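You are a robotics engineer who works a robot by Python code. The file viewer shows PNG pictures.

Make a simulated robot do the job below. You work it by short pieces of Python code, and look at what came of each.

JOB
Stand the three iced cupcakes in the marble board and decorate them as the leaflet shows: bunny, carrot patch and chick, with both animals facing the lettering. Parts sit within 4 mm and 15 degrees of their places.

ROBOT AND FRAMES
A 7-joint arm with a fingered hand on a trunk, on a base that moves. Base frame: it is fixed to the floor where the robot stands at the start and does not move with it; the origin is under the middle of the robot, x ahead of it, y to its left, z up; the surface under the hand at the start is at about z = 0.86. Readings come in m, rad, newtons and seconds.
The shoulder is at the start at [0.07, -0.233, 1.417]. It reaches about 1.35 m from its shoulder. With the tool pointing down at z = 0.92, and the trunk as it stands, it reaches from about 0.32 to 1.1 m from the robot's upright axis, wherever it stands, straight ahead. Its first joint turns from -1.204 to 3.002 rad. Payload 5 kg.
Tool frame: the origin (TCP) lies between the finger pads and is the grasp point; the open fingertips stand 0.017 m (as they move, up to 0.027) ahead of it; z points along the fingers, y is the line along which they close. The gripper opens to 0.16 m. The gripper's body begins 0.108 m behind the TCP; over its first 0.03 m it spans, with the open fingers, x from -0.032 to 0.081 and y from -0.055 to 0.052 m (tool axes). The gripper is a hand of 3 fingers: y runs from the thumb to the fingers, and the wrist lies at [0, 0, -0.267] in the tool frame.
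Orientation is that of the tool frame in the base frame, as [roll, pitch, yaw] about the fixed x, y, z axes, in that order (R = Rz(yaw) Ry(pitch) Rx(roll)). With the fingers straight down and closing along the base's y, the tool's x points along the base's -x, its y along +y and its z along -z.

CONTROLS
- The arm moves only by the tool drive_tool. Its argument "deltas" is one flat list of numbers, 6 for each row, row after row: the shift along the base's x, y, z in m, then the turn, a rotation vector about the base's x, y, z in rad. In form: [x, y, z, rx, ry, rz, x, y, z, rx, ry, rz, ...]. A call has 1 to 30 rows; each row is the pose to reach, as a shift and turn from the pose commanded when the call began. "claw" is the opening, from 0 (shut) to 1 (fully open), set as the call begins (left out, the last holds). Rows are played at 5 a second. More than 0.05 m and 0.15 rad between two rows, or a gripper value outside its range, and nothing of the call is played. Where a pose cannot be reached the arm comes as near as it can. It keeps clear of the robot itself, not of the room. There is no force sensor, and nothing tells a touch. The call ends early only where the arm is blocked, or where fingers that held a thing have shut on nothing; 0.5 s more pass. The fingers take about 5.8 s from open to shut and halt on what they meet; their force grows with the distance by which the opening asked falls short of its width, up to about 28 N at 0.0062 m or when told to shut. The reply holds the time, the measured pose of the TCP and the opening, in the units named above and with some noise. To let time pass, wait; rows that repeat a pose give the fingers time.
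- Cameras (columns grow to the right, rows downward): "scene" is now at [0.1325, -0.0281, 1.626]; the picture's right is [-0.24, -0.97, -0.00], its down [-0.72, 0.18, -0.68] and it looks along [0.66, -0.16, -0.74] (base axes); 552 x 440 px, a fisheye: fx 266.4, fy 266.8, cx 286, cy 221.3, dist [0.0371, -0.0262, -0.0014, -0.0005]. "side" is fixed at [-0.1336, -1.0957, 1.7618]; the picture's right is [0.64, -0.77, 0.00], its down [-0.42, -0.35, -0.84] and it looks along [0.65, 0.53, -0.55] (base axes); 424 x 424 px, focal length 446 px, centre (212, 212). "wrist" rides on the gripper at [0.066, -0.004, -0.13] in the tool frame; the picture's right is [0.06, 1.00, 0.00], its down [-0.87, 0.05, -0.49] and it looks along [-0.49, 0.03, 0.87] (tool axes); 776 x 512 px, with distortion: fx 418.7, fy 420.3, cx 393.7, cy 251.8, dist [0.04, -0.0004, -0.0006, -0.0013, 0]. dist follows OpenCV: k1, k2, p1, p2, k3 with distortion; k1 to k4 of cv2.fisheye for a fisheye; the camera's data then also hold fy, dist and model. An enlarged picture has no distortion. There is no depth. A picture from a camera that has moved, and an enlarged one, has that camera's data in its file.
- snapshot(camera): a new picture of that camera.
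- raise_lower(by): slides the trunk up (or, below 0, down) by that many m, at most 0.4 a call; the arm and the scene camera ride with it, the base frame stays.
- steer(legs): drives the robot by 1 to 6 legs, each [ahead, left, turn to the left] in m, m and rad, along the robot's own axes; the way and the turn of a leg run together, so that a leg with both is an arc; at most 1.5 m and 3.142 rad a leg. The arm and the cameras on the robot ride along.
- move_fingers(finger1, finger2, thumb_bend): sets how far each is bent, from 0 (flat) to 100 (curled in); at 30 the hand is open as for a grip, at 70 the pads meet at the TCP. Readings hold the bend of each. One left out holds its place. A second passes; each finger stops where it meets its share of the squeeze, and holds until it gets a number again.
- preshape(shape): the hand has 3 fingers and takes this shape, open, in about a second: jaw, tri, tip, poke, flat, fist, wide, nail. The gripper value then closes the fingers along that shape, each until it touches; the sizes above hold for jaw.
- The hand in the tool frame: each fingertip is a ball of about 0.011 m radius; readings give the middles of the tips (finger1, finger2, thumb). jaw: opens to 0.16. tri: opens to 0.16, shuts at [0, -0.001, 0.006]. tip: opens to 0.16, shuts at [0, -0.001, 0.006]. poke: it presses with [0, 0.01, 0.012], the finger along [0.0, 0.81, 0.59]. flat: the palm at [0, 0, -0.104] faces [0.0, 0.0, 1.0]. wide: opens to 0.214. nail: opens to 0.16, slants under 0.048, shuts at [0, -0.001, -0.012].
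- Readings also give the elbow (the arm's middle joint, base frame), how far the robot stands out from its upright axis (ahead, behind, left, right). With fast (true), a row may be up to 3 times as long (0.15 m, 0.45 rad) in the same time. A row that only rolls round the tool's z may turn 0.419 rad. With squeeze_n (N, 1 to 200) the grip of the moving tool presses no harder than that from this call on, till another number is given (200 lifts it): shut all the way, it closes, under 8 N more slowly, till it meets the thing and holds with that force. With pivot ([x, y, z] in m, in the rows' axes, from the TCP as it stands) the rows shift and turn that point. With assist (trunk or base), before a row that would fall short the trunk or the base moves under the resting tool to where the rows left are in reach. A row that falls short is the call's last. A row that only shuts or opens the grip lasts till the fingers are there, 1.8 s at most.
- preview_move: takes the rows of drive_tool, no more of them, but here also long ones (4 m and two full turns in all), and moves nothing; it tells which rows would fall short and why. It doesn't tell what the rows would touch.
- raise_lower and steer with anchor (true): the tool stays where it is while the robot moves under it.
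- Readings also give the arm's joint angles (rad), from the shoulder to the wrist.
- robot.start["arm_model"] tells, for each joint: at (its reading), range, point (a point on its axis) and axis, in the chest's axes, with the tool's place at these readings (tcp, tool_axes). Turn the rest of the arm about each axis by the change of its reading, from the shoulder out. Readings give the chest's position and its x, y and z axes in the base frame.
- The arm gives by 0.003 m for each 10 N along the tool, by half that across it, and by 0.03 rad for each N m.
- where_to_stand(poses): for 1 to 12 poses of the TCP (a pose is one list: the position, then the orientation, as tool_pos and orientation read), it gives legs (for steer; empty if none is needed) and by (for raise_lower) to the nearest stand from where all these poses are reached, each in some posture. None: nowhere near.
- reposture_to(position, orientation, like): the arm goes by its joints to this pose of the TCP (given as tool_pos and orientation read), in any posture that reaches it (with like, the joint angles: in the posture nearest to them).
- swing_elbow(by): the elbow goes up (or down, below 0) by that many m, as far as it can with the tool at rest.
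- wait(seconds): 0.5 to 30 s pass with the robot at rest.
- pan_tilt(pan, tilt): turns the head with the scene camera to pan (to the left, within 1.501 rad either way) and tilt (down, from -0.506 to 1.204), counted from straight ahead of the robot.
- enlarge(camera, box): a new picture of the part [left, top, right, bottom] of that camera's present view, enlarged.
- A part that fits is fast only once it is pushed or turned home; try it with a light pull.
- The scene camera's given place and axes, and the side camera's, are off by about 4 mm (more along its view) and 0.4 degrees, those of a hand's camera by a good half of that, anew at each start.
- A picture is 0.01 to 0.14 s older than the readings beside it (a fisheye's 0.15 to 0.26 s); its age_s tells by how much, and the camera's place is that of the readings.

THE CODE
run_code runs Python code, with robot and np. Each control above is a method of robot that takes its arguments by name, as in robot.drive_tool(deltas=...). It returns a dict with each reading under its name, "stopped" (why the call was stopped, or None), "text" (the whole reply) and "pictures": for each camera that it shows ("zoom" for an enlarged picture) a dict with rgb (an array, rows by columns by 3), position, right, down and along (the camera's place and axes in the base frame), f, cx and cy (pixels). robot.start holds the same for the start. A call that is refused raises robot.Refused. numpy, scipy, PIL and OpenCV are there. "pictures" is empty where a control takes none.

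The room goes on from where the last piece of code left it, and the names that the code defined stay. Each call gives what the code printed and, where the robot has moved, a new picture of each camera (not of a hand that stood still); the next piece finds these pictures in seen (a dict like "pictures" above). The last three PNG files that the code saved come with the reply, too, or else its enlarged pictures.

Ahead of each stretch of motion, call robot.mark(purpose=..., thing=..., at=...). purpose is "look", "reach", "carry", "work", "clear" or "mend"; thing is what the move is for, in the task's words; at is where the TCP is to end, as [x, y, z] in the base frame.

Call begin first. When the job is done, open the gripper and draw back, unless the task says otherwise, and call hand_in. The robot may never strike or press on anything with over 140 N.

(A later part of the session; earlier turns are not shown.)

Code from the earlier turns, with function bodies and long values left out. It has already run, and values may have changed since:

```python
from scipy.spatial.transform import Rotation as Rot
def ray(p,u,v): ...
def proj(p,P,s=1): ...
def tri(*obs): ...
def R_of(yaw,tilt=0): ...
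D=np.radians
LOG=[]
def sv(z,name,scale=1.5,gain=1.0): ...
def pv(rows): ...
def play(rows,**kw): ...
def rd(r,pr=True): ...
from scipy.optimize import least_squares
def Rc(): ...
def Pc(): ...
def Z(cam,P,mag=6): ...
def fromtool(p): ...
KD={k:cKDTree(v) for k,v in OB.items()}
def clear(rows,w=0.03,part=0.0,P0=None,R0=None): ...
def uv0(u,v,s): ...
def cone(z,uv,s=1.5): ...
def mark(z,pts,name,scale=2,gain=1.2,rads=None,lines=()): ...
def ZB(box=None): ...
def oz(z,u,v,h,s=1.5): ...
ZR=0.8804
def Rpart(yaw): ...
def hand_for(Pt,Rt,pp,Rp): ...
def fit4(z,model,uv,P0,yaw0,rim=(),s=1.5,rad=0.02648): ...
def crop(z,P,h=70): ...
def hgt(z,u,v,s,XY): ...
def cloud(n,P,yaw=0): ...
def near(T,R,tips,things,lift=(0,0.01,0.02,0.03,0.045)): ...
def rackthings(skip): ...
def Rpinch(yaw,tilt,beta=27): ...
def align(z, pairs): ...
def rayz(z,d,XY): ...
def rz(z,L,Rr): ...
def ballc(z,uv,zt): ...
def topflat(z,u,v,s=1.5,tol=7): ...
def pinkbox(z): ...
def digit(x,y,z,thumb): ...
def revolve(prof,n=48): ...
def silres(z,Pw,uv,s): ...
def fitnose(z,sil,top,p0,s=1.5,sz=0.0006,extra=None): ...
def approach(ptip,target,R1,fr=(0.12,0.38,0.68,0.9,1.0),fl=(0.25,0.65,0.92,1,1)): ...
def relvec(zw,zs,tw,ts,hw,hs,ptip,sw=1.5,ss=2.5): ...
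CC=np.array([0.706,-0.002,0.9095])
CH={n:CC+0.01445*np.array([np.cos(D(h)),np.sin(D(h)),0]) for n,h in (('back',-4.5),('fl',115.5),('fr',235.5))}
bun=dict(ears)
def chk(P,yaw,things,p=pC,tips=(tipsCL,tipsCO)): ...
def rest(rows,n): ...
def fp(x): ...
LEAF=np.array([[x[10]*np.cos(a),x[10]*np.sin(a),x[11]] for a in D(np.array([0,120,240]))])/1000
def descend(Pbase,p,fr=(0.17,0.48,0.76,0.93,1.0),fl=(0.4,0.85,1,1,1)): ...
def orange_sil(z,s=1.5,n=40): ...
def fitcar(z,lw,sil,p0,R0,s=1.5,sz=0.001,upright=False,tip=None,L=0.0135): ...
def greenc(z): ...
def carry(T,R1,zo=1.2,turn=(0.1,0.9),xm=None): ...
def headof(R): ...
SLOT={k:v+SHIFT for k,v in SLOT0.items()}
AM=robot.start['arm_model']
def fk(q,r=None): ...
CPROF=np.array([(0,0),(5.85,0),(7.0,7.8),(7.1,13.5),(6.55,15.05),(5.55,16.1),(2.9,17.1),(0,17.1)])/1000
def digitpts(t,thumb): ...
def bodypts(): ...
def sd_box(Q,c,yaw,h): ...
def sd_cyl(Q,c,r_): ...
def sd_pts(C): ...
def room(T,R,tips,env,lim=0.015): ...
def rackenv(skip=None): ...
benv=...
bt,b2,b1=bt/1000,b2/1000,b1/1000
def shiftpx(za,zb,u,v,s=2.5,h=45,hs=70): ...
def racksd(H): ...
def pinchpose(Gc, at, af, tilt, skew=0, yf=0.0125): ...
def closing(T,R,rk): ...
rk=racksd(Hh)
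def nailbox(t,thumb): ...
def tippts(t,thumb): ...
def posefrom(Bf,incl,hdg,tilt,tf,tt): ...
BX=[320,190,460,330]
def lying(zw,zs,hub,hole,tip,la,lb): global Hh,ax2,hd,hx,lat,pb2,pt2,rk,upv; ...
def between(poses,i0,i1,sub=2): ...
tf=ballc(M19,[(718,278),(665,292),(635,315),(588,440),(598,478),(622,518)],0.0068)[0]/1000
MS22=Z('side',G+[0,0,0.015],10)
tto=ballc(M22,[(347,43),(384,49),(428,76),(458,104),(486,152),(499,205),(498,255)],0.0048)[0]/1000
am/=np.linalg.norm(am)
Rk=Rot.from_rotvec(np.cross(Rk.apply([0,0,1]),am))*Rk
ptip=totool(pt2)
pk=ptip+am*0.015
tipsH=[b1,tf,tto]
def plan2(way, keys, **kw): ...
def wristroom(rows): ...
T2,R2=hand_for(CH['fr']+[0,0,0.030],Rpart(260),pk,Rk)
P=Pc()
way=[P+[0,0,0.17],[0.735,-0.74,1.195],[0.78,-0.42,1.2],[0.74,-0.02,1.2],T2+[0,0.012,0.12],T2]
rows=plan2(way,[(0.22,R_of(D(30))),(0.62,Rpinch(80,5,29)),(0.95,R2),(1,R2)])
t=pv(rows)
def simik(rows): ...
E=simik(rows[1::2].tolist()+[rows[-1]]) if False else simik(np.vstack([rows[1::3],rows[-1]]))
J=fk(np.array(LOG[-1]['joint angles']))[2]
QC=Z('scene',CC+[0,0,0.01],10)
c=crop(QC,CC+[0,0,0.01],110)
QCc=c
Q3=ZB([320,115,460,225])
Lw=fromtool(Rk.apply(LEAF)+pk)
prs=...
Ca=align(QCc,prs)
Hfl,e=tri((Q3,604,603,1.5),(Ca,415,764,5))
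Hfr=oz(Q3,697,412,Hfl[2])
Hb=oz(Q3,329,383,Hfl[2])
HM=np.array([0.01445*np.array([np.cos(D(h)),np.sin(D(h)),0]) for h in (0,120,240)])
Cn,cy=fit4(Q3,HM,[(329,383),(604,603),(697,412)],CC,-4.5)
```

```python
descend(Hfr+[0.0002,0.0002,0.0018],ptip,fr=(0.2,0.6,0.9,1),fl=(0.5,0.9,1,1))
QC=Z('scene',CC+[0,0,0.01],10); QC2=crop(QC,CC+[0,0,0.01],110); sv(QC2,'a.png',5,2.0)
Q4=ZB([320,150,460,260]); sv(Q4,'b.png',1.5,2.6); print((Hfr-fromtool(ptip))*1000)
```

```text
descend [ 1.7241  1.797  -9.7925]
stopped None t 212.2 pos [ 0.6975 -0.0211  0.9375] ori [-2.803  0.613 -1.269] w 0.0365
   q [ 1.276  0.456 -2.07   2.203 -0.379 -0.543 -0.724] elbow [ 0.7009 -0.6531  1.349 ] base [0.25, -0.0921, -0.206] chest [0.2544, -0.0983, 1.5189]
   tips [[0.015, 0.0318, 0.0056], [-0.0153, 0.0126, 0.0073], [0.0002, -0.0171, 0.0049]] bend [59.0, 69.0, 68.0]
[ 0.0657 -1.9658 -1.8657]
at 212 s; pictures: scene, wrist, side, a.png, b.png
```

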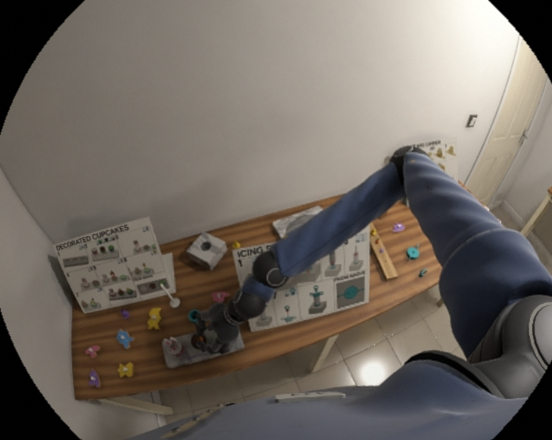

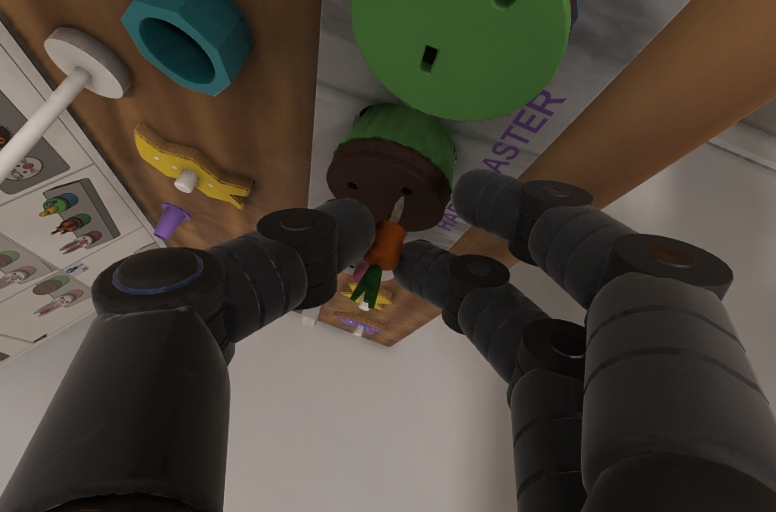

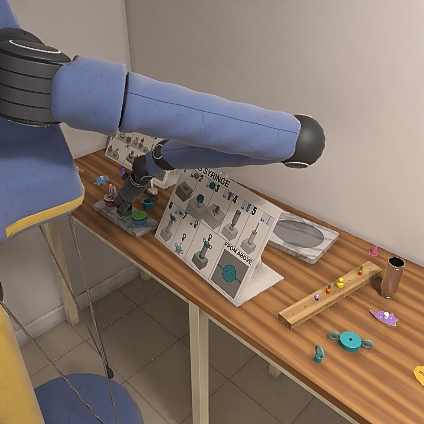

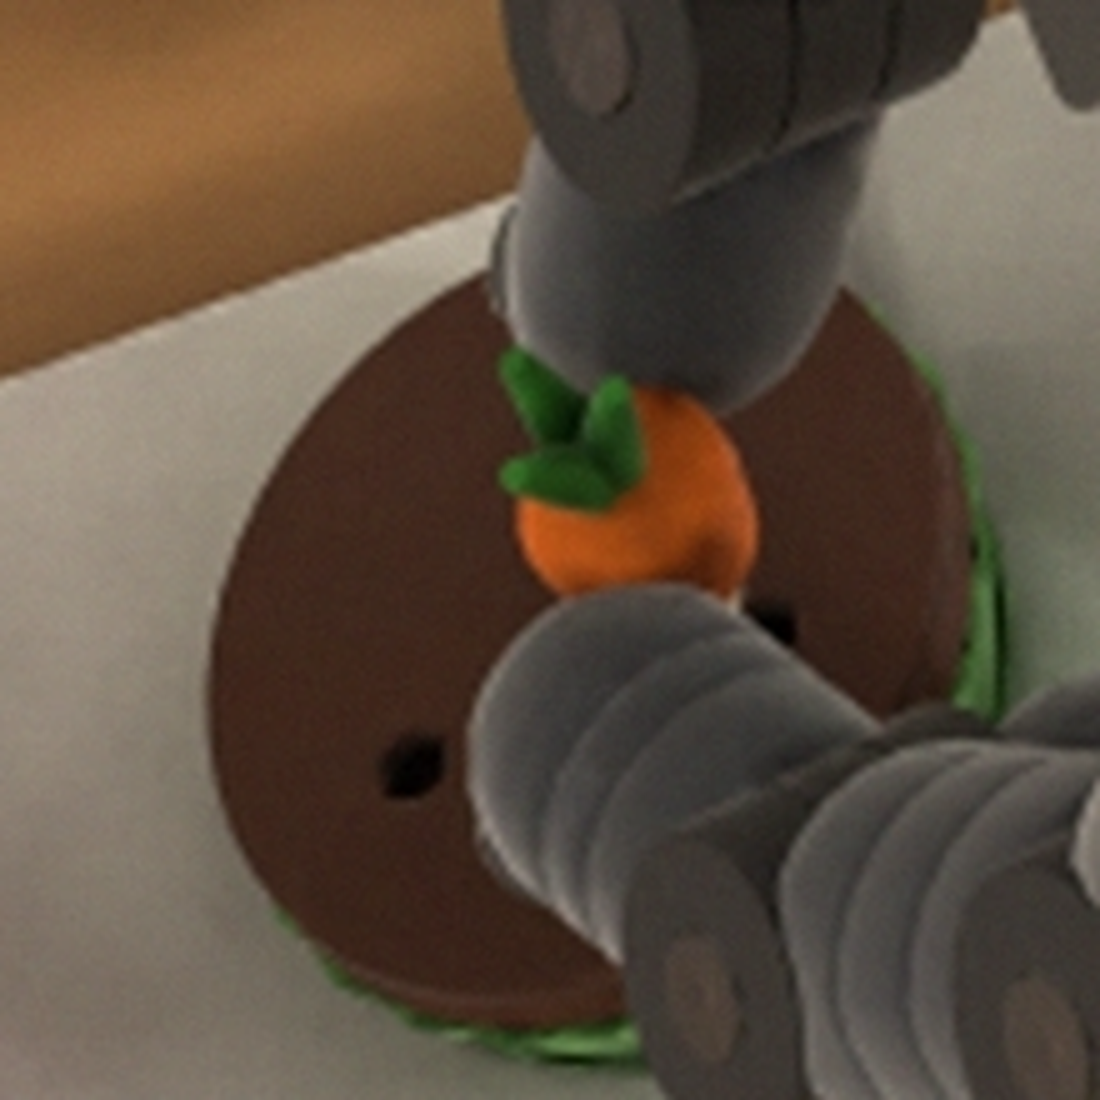

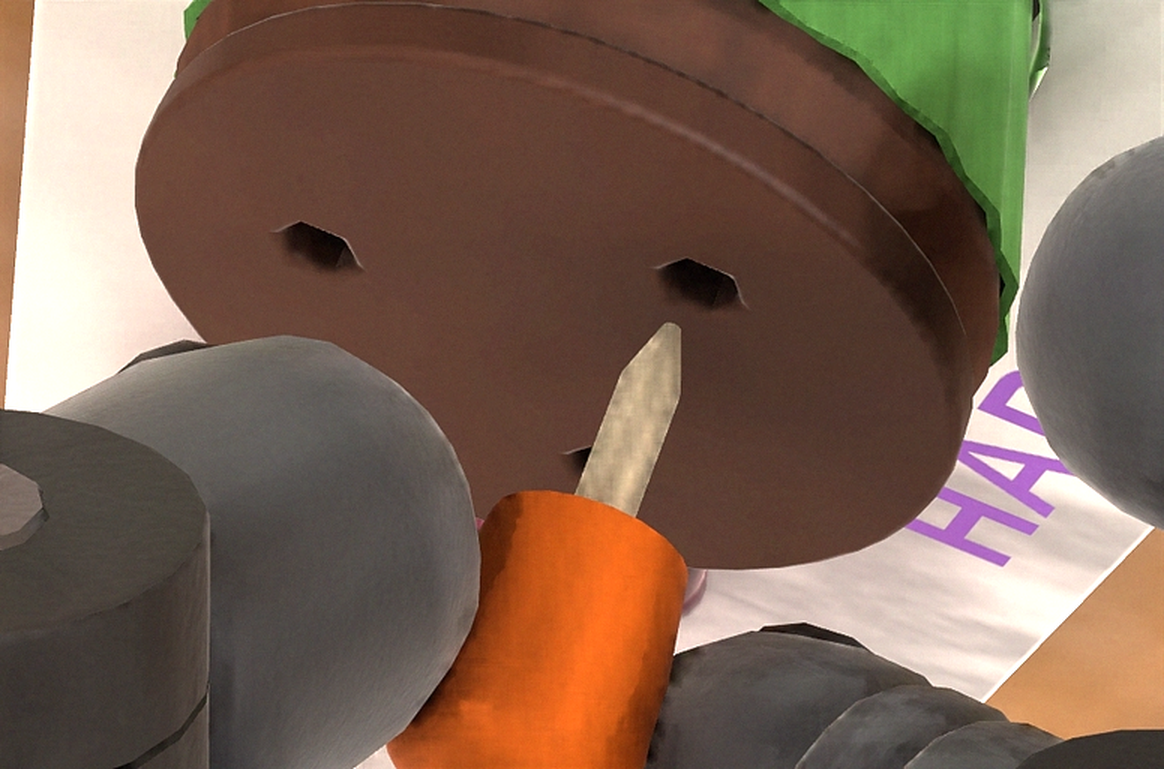

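```python
dv=relvec(Q4,QC2,(671,324),(731,614),(702,288),(765,635),ptip,ss=5)
dv2=relvec(Q4,QC2,(671,324),(728,609),(702,288),(765,635),ptip,ss=5)
```

```text
align [[-0.5743 -0.373  -0.2895]]
hole-tip mm [-1.2672 -1.4468 -2.2152] miss 0.13432674273669454 0.21044297493829592 hole [ 0.696  -0.0141  0.912 ]
align [[-0.9447 -0.468  -0.452 ]]
hole-tip mm [-1.4522 -1.4927 -2.2976] miss 0.13431887787862576 0.41817470126183537 hole [ 0.6958 -0.0141  0.912 ]
at 212 s; pictures: none, as the robot has not moved
```

```python
robot.mark(purpose='work',thing='carrot',at=[float(x) for x in Pc()+[-0.0013,-0.0015,-0.0145]])
play([[-0.0013,-0.0016,-0.0005,0,0,0],[-0.0013,-0.0016,-0.0018,0,0,0],[-0.0013,-0.0016,-0.0033,0,0,0]])
QC=Z('scene',CC+[0,0,0.01],10); QC3=crop(QC,CC+[0,0,0.01],110); sv(QC3,'a.png',5,2.0)
Q5=ZB([320,150,460,260]); sv(Q5,'b.png',1.5,2.6); print(Pc())
```

```text
stopped None t 213.1 pos [ 0.6976 -0.023   0.9354] ori [-2.803  0.613 -1.269] w 0.0365
   q [ 1.271  0.459 -2.072  2.199 -0.374 -0.541 -0.735] elbow [ 0.7048 -0.6512  1.348 ] base [0.25, -0.0921, -0.206] chest [0.2545, -0.0982, 1.5189]
   tips [[0.015, 0.0318, 0.0056], [-0.0153, 0.0126, 0.0073], [0.0002, -0.0171, 0.0049]] bend [59.0, 69.0, 68.0]
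[ 0.6976 -0.0249  0.9349]
at 213 s; pictures: scene, wrist, side, a.png, b.png
```

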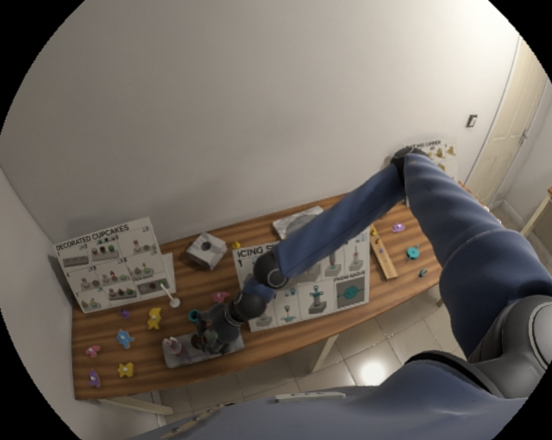

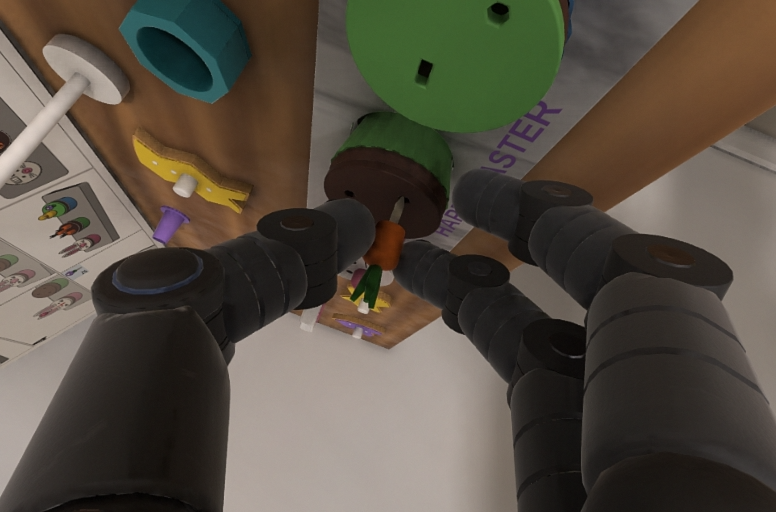

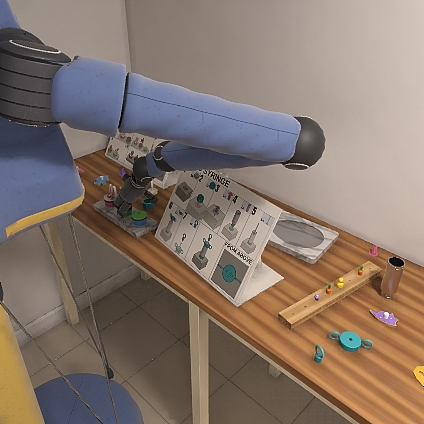

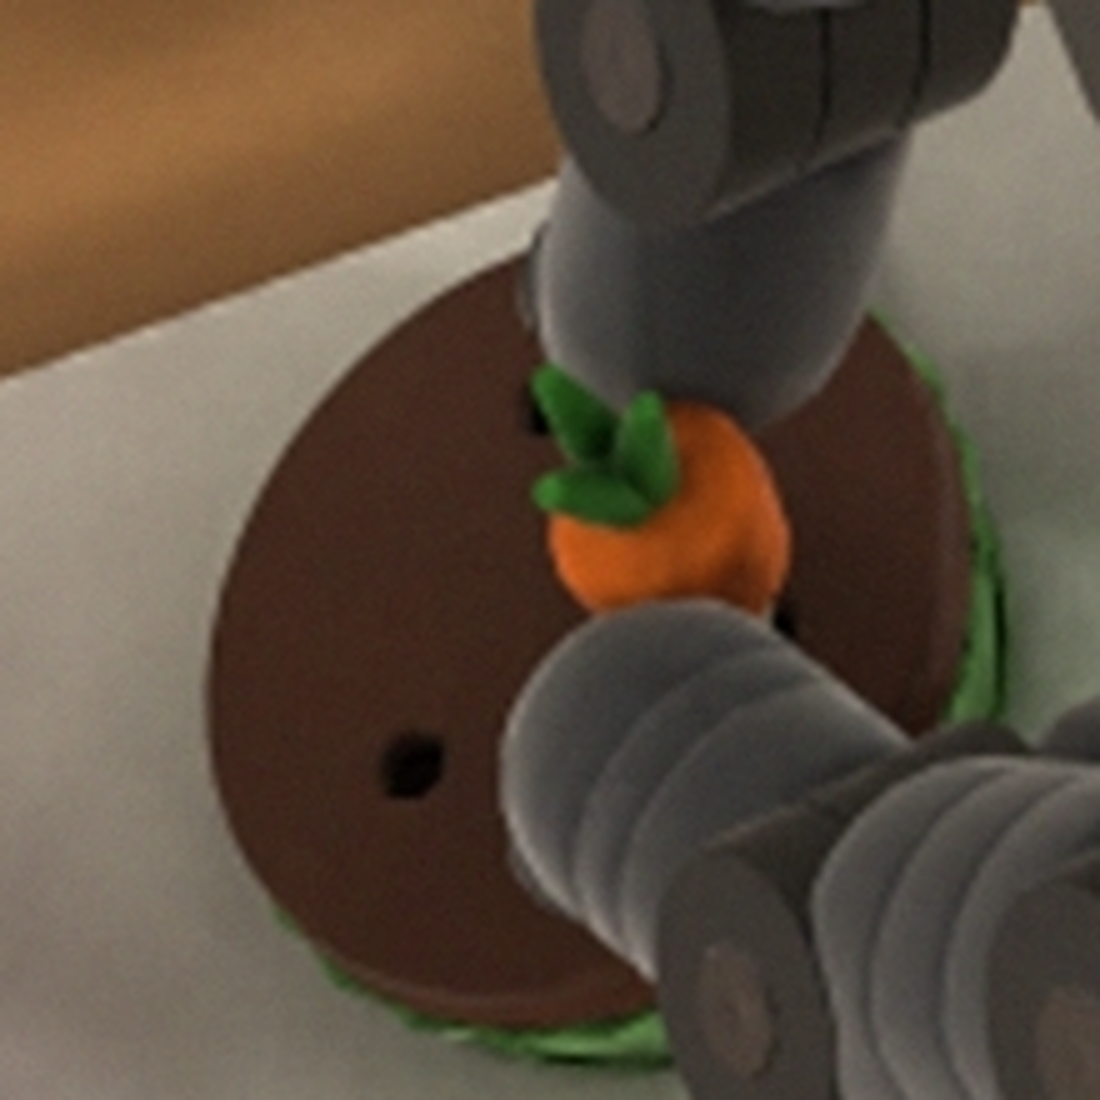

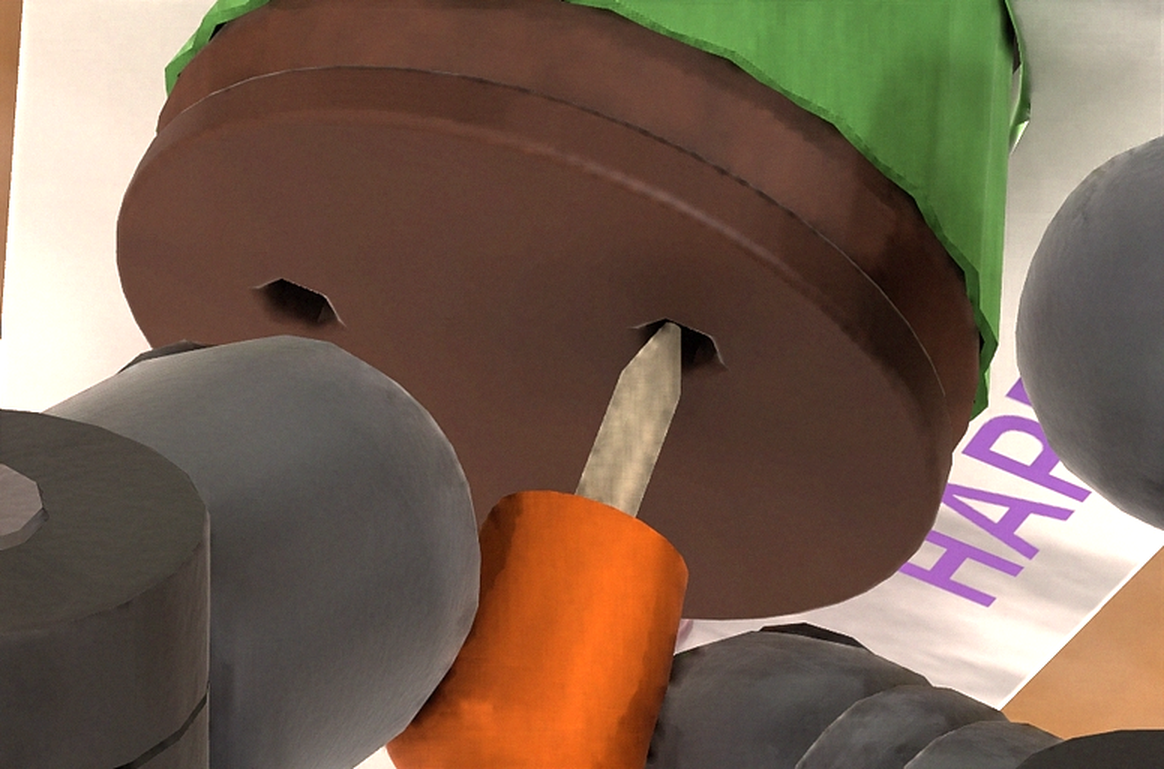

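```python
dv=relvec(Q5,QC3,(671,324),(764,630),(679,348),(765,635),ptip,ss=5)
Hc=fromtool(ptip)+dv; low=min(fromtool(tippts(t_,k==1))[:,2].min() for k,t_ in enumerate((tf,tto))); print('nails above icing',(low-Hc[2])*1000,'base above',(fromtool(pk)[2]-Hc[2])*1000)
d=np.r_[dv[:2]*0.8,-(low-Hc[2])+0.0002]
if np.linalg.norm(dv[:2])<0.0016:
    play([np.r_[d[:2]*b,d[2]*a,0,0,0] for a,b in zip((0.1,0.33,0.62,0.87,1),(0.9,1,1,1,1))])
    QC=Z('scene',CC+[0,0,0.01],10); QC4=crop(QC,CC+[0,0,0.01],110); sv(QC4,'a.png',5,2.0)
    Q6=ZB([310,165,480,315]); sv(Q6,'b.png',1.5,2.6); print(Pc())
```

```text
align [[ 1.8741 -1.9366  0.4085]]
hole-tip mm [-0.9084 -0.2233  1.4169] miss 0.13439043234473955 0.11787625585807018 hole [ 0.6983 -0.0156  0.9124]
nails above icing 8.664906798689032 base above 13.582857813230099
stopped None t 214.4 pos [ 0.696  -0.0232  0.9276] ori [-2.803  0.613 -1.269] w 0.0365
   q [ 1.258  0.461 -2.075  2.19  -0.363 -0.541 -0.752] elbow [ 0.6979 -0.6524  1.3418] base [0.25, -0.0921, -0.206] chest [0.2544, -0.0983, 1.5189]
   tips [[0.015, 0.0318, 0.0056], [-0.0153, 0.0126, 0.0073], [0.0002, -0.0171, 0.0049]] bend [59.0, 69.0, 68.0]
[ 0.6959 -0.024   0.9271]
at 214 s; pictures: scene, wrist, side, a.png, b.png
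```

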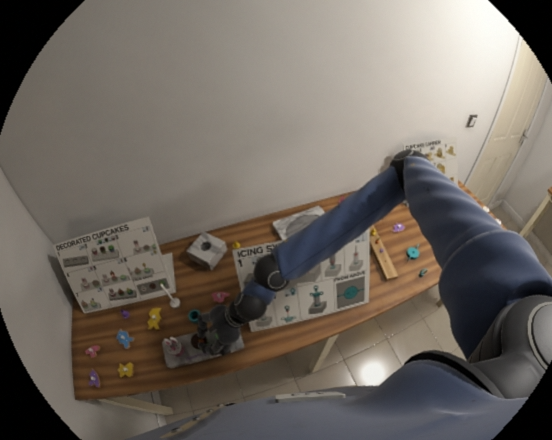

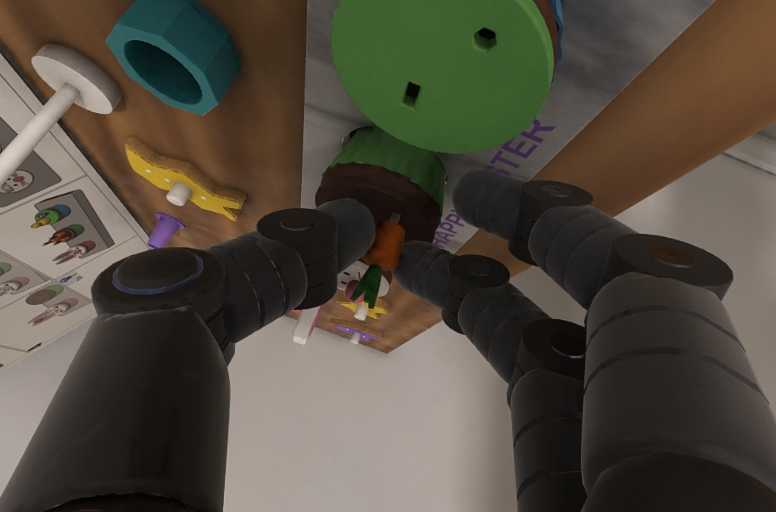

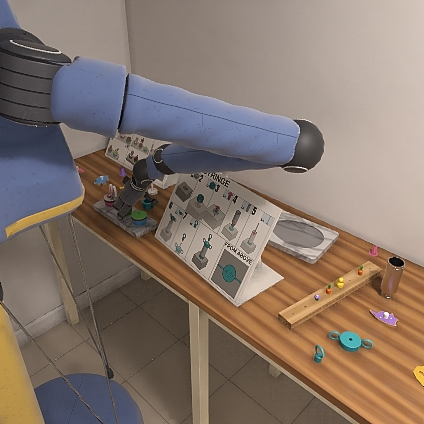

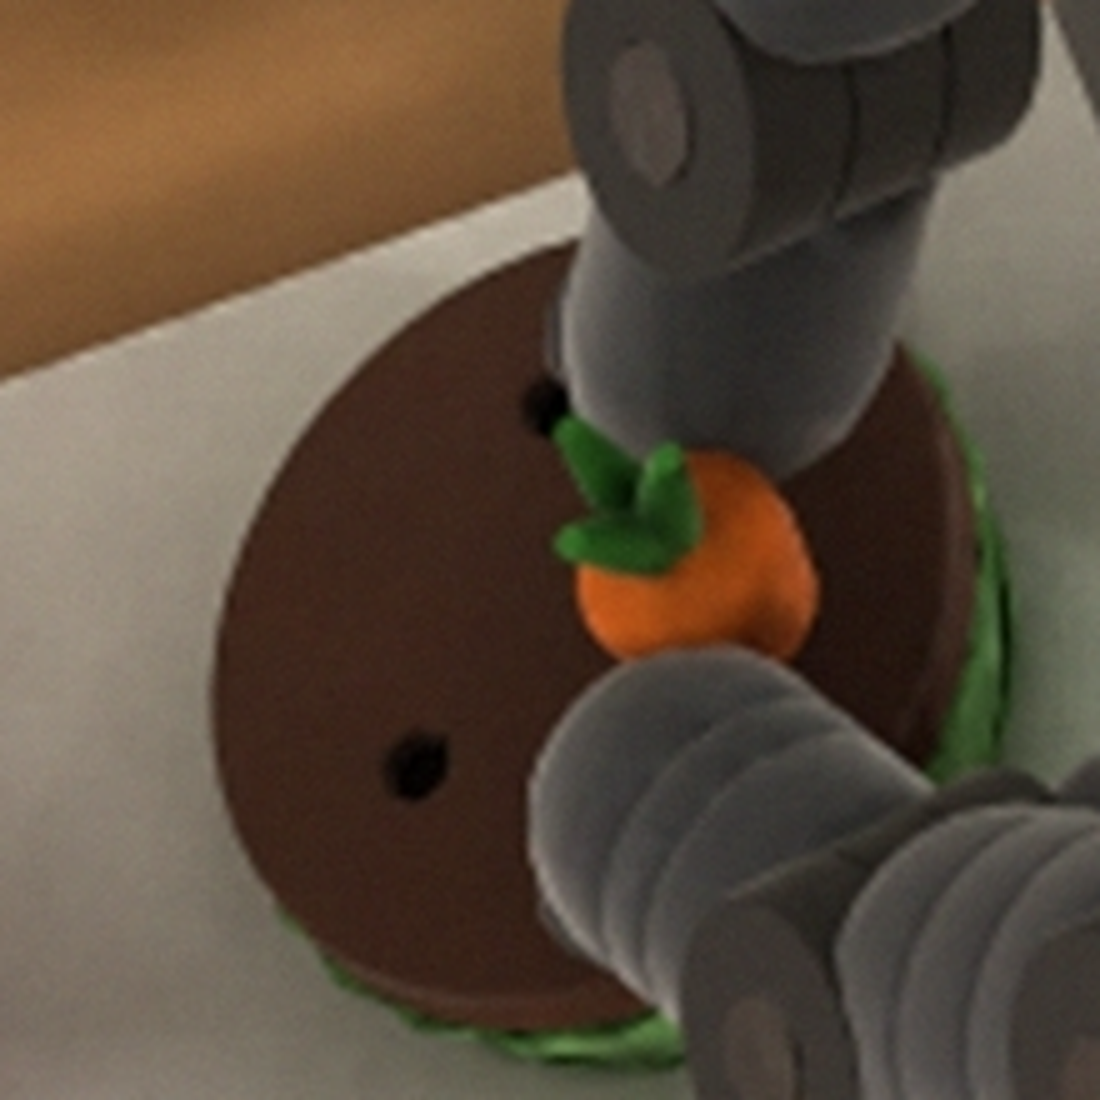

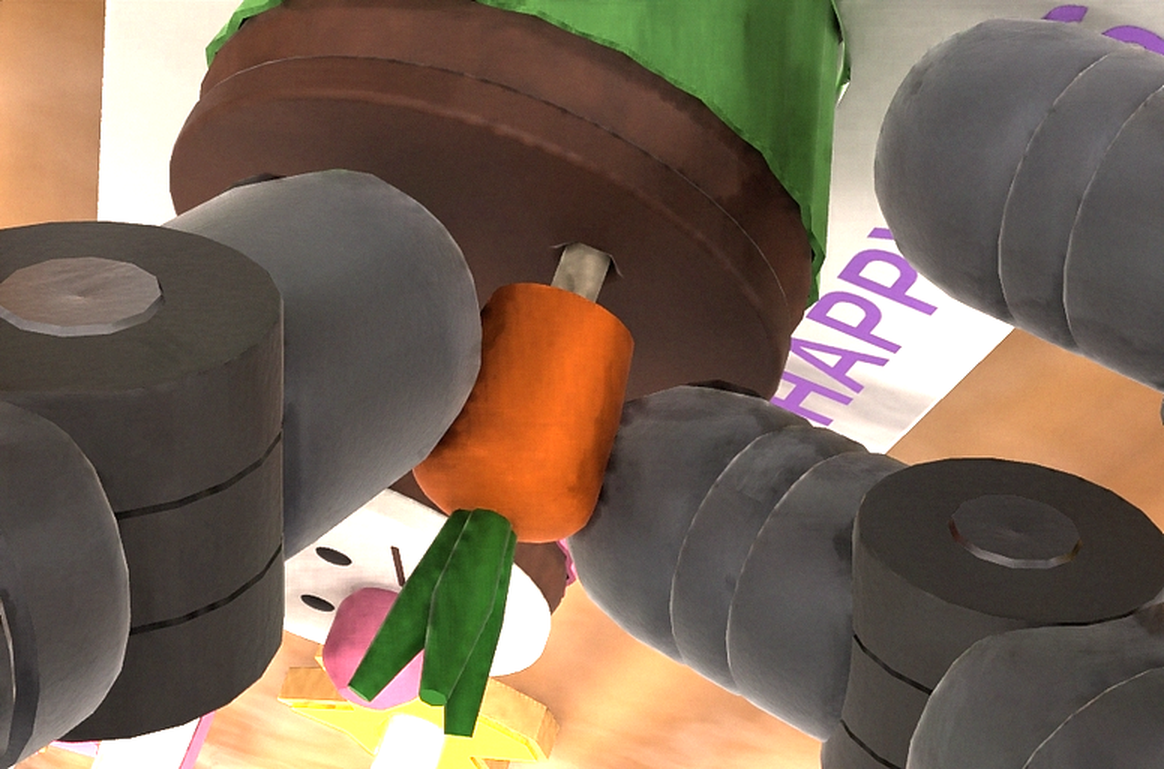

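```python
off=Hc-CH['fr']
print([round(sd_cyl(fromtool(tippts(np.array([tf[0],y,0.0062]),False))-off,CC,0.0265).min()*1000,1) for y in (0.011,0.013,0.015,0.017,0.0192)], room(Pc()-off,Rc(),[b1,(tf[0],0.0192,0.006),(0,-0.022,0.005)],benv))
robot.mark(purpose='clear',thing='carrot',at=[float(x) for x in Pc()+[0,-0.01,0.06]])
r=rd(robot.move_fingers(finger2=65,thumb_bend=64.8)); print(r['fingertips'],r['bend'])
QC=Z('scene',CC+[0,0,0.01],10); QC5=crop(QC,CC+[0,0,0.01],110); sv(QC5,'a.png',5,2.0)
Q7=ZB([310,165,480,315]); sv(Q7,'b.png',1.5,2.6); print(Pc())
```

```text
[np.float64(1.9), np.float64(1.3), np.float64(0.8), np.float64(0.2), np.float64(0.9)] {'f1-choc': 9.9, 'f1-board': 9.5, 'f2-choc': 1.2, 'th-choc': 4.0}
stopped None t 215.6 pos [ 0.696  -0.0233  0.9277] ori [-2.803  0.613 -1.269] w 0.0419
   q [ 1.258  0.461 -2.075  2.19  -0.363 -0.541 -0.752] elbow [ 0.6979 -0.6524  1.3418] base [0.25, -0.0921, -0.206] chest [0.2544, -0.0983, 1.5189]
[[0.015, 0.0318, 0.0056], [-0.0154, 0.0167, 0.007], [-0.0005, -0.0223, 0.005]] [59.0, 66.0, 65.0]
[ 0.6959 -0.024   0.9271]
at 216 s; pictures: scene, wrist, side, a.png, b.png
```

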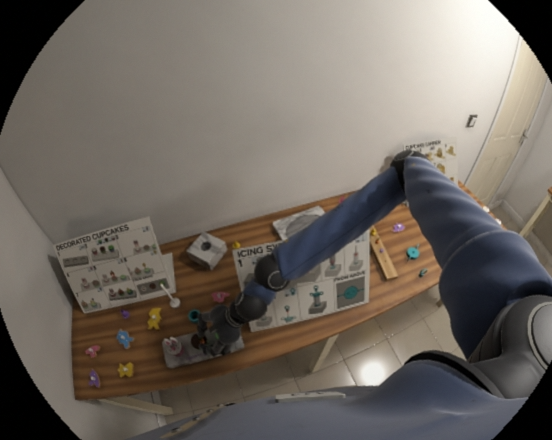

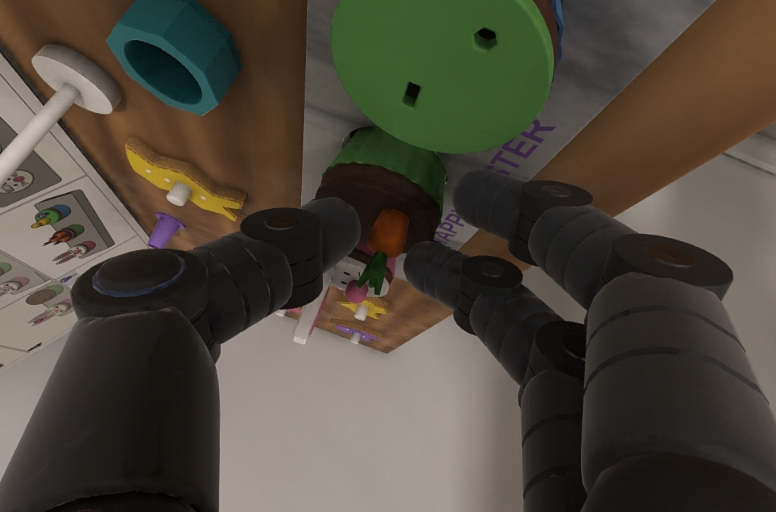

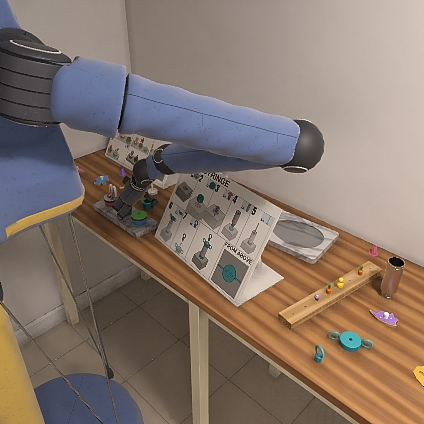

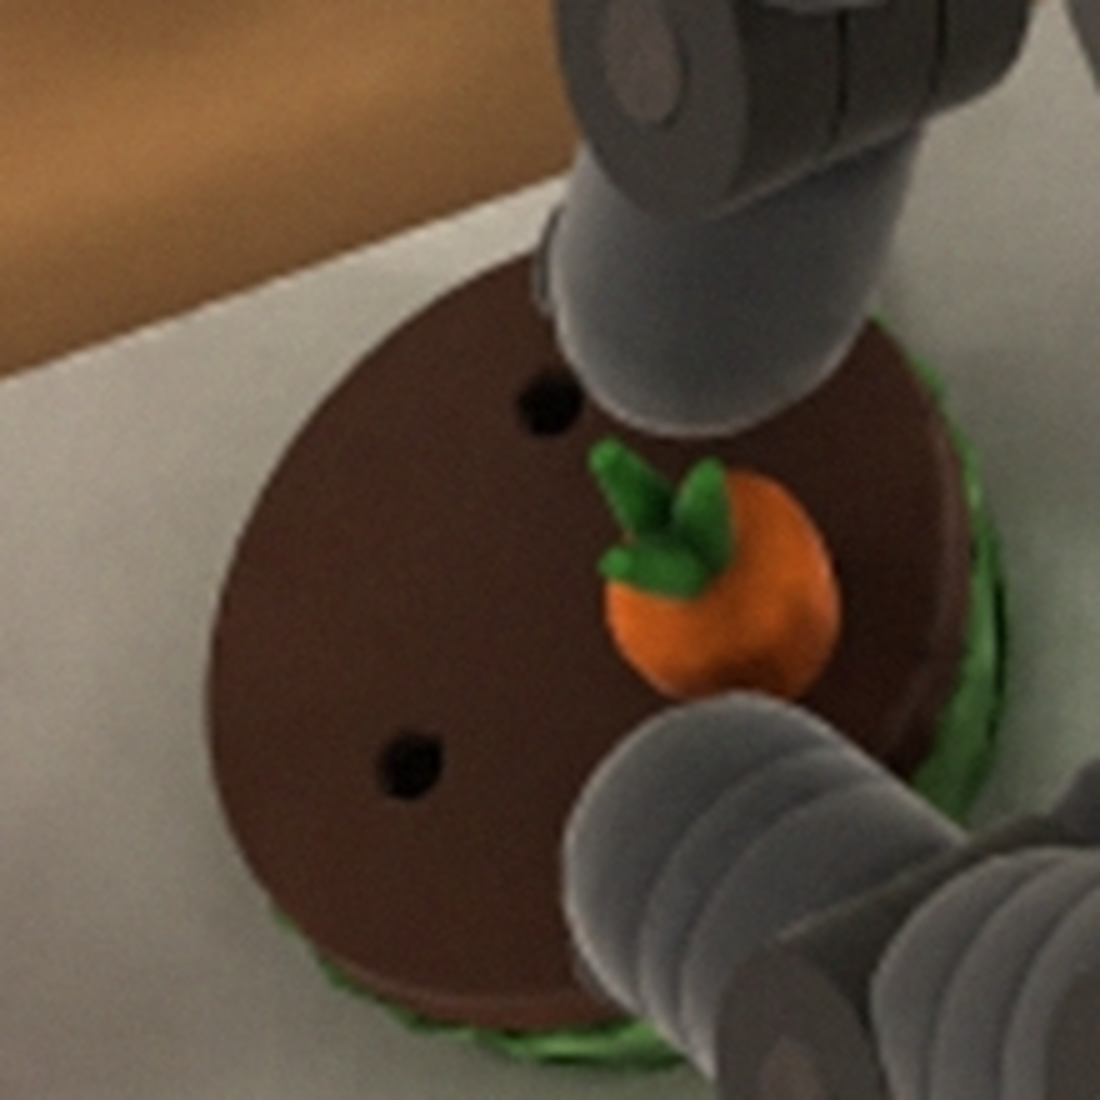

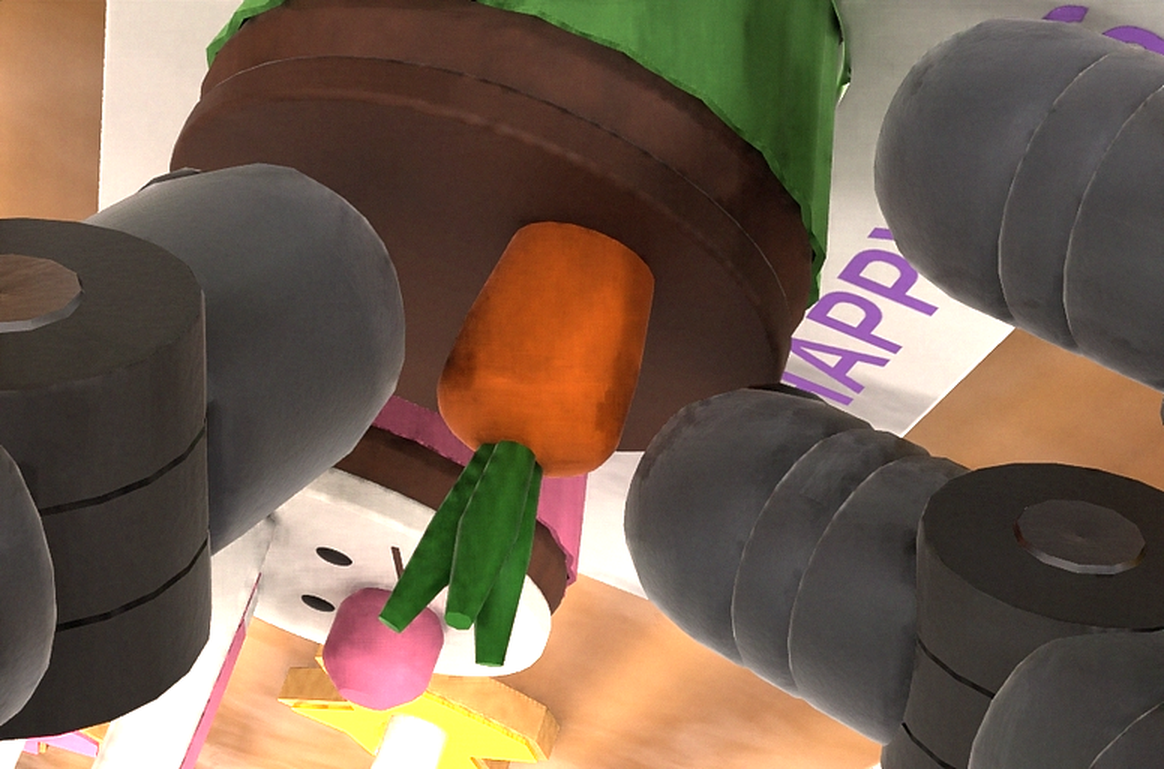

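```python
A8=Z('side',[0.85,-0.77,0.895],6); sv(A8,'a.png',2.5,1.2)
A9=Z('side',SLOT['car2']+[0,0,0.015],14); sv(A9,'b.png',2.5,1.2)
A10=Z('side',SLOT['car3']+[0,0,0.015],14); sv(A10,'c.png',2.5,1.2)
```

```text
at 216 s; pictures: a.png, b.png, c.png
```

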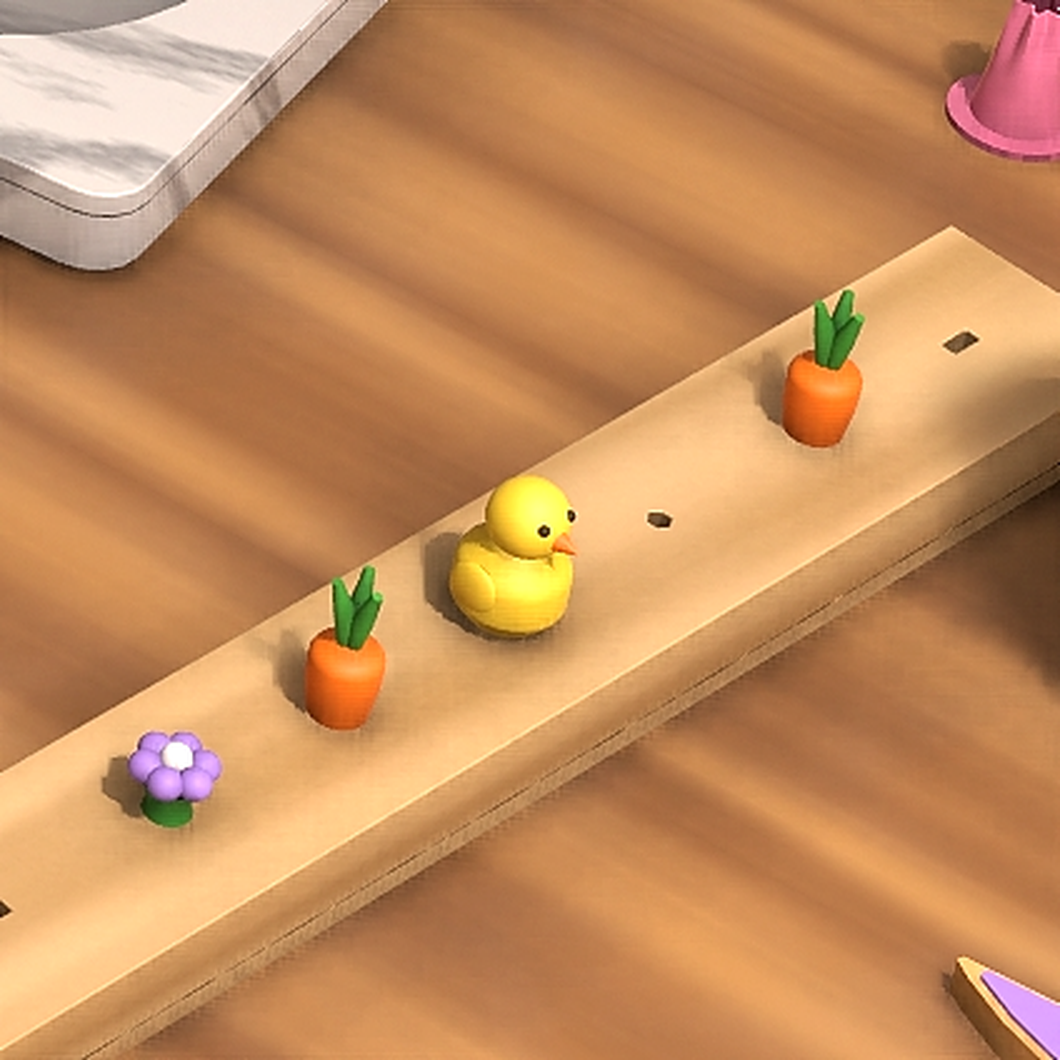

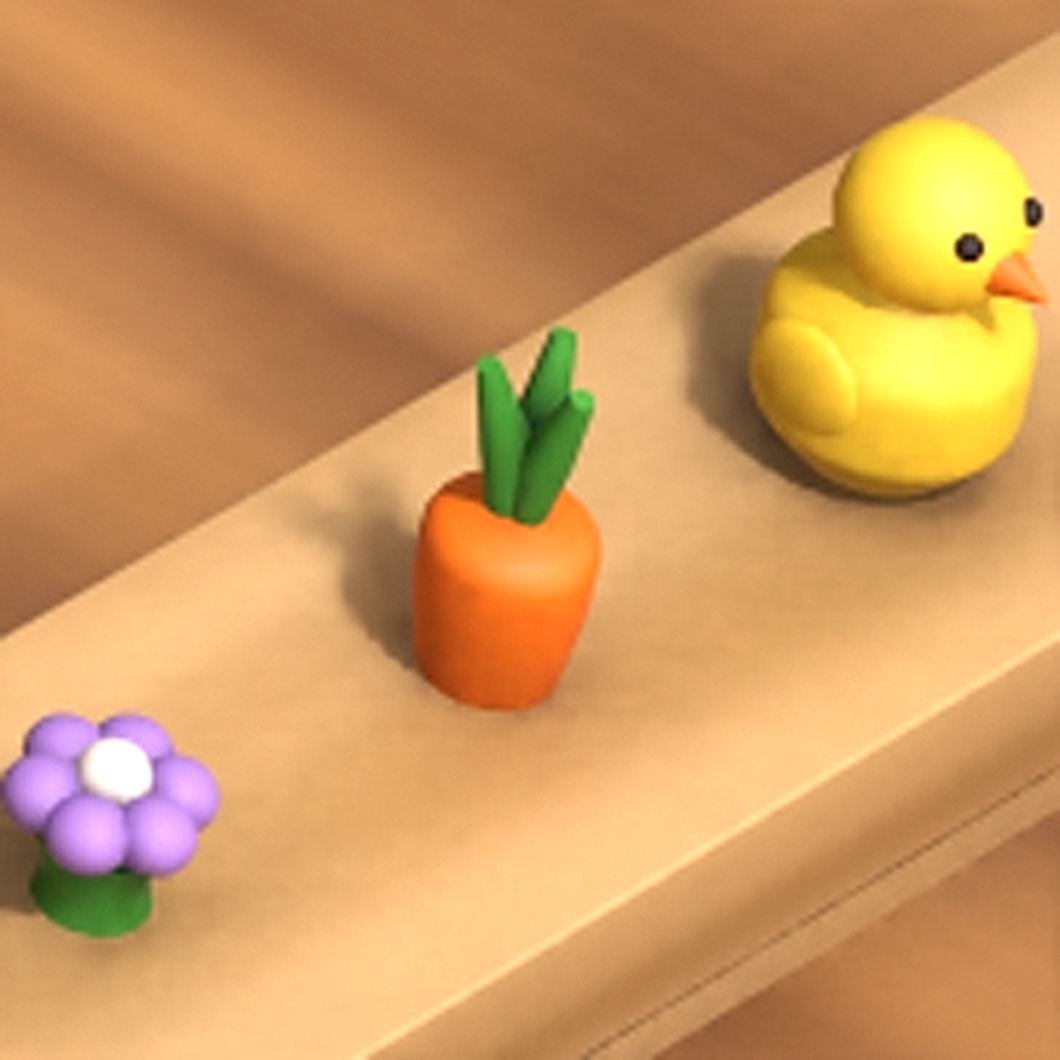

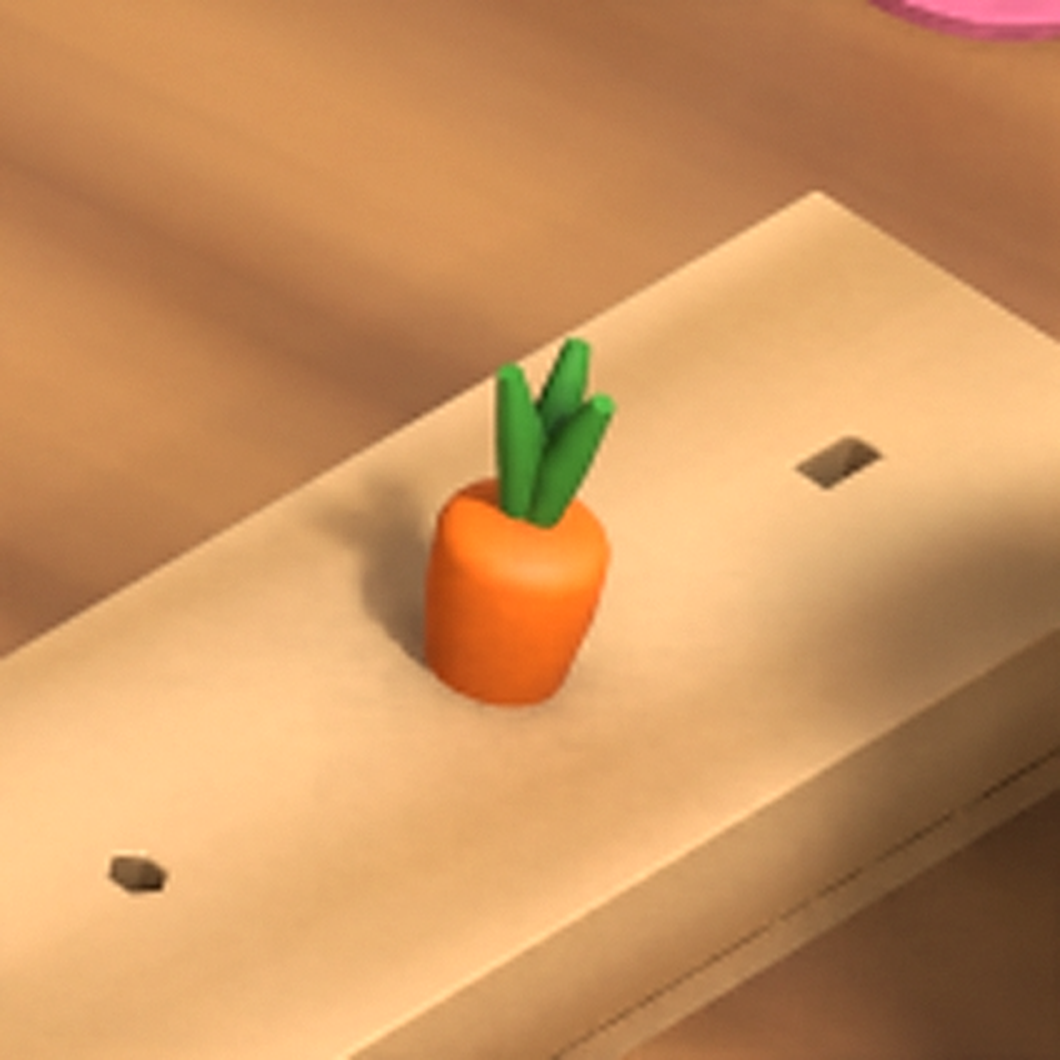

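```python
Hn=oz(A10,138,874,ZR,2.5); He=oz(A10,839,462,ZR,2.5); H0=oz(MS22,200,787,ZR,2.5); print(H0,Hn,He)
d=(He-H0)/7; RY=np.degrees(np.arctan2(d[1],d[0])); print(RY,np.linalg.norm(d))
for i,n in enumerate(['car1','ear1','flower','car2','chick','nose','car3','ear2']): SLOT[n]=H0+d*i+[0.0006,-0.0003,0]
RC=(SLOT['car1']+SLOT['ear2'])/2
LH={}
for n,z,uv in (('car2',A9,[(562,333),(488,363),(582,399)]),('car3',A10,[(577,344),(510,371),(602,403)])):
    h=hgt(z,*np.mean(uv,0),2.5,SLOT[n]-[0.0006,-0.0003,0])[2]; L=np.array([oz(z,*p,h,2.5) for p in uv]); L-=L.mean(0); a=np.degrees(np.arctan2(L[:,1],L[:,0]))%120; LH[n]=a.mean(); print(n,'leaf h',h-ZR,a)
pT=np.array([-0.0072,-0.0008,0.0218]); 
TCL=lambda y1:[(0.0155,y1,0.006),(-0.0145,0.013,0.006),(0.0003,-0.0157,0.005)]; TOP=lambda y1:[(0.0155,y1,0.006),(-0.0143,0.0192,0.006),(0.0002,-0.0223,0.005)]
def span(P,things,y1,yaws,p=pT):
    o={}
    for y in yaws:
        R=R_of(D(y)); T=P-R.apply(p); o[y]=min(min(near(T,R,t,things).values()) for t in (TCL(y1),TOP(y1)))
    return o
cs={n:cloud('car',CH[n]+[0,0,0.001]) for n in CH}
for y1 in (0.031,0.05):
    print('y1',y1)
    for lab,P,th in (('fl 2nd',CH['fl'],{**bun,'r':cs['fr']}),('back 3rd',CH['back'],{**bun,'r':cs['fr'],'l':cs['fl']}),('back 2nd',CH['back'],{**bun,'r':cs['fr']}),('fl 3rd',CH['fl'],{**bun,'r':cs['fr'],'b':cs['back']})):
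        print(lab,{k:v for k,v in span(P,th,y1,range(-55,165,5)).items() if v>2})
    for n in ('car2','car3'): print(n,{k:v for k,v in span(SLOT[n],rackthings(n),y1,range(-80,190,10)).items() if v>4})
```

```text
[ 0.6632 -0.7242  0.8804] [ 0.8859 -0.7824  0.8804] [ 0.9746 -0.8058  0.8804]
-14.681205018816247 0.04599028143797999
car2 leaf h 0.03222226705063247 [8.4924 7.0616 8.1725]
car3 leaf h 0.03224588433132003 [8.7916 7.2991 8.6322]
y1 0.031
fl 2nd {75: 2.2, 80: 3.6, 85: 5.0, 90: 6.4, 95: 7.8, 100: 8.2, 105: 6.1, 110: 4.1, 115: 2.1}
back 3rd {}
back 2nd {15: 2.2, 20: 3.6, 25: 5.0, 30: 6.4, 35: 7.8, 40: 8.2, 45: 6.1, 50: 4.1, 55: 2.1}
fl 3rd {}
car2 {-60: 4.4, -50: 9.0, -40: 12.2, -30: 14.8, -20: 17.3, -10: 18.1, 0: 11.5, 10: 4.9, 130: 8.0, 140: 11.5, 150: 14.3, 160: 17.0, 170: 14.1, 180: 7.5}
car3 {-80: 34.5, -70: 36.3, -60: 39.1, -50: 28.4, -40: 16.2, -30: 4.8, 30: 7.5, 40: 16.5, 50: 16.7, 60: 21.4, 70: 24.8, 80: 29.3, 90: 32.2, 100: 27.4, 110: 19.7, 120: 10.5}
y1 0.05
fl 2nd {75: 2.2, 80: 3.6, 85: 5.0, 90: 6.4, 95: 7.8, 100: 9.1, 105: 10.4, 110: 11.7, 115: 11.7, 120: 10.5, 125: 9.3, 130: 7.7, 135: 6.0, 140: 4.3, 145: 2.4}
back 3rd {15: 2.2, 20: 3.6, 25: 2.4}
back 2nd {15: 2.2, 20: 3.6, 25: 5.0, 30: 6.4, 35: 7.8, 40: 9.1, 45: 10.4, 50: 11.7, 55: 11.7, 60: 10.5, 65: 9.3, 70: 7.7, 75: 6.0, 80: 4.3, 85: 2.4}
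fl 3rd {135: 2.2, 140: 3.6, 145: 2.4}
car2 {-60: 4.4, -50: 9.0, -40: 12.2, -30: 14.8, -20: 17.3, -10: 20.0, 0: 22.7, 10: 18.7, 20: 10.8, 130: 8.0, 140: 11.5, 150: 14.3, 160: 17.0, 170: 19.9, 180: 22.4}
car3 {-80: 34.5, -70: 36.3, -60: 39.1, -50: 28.4, -40: 16.2, -30: 4.8, 30: 7.5, 40: 10.0, 60: 6.1, 70: 9.1, 80: 16.6, 90: 28.6, 100: 29.3, 110: 20.5, 120: 10.6}
at 216 s; pictures: none, as the robot has not moved
```

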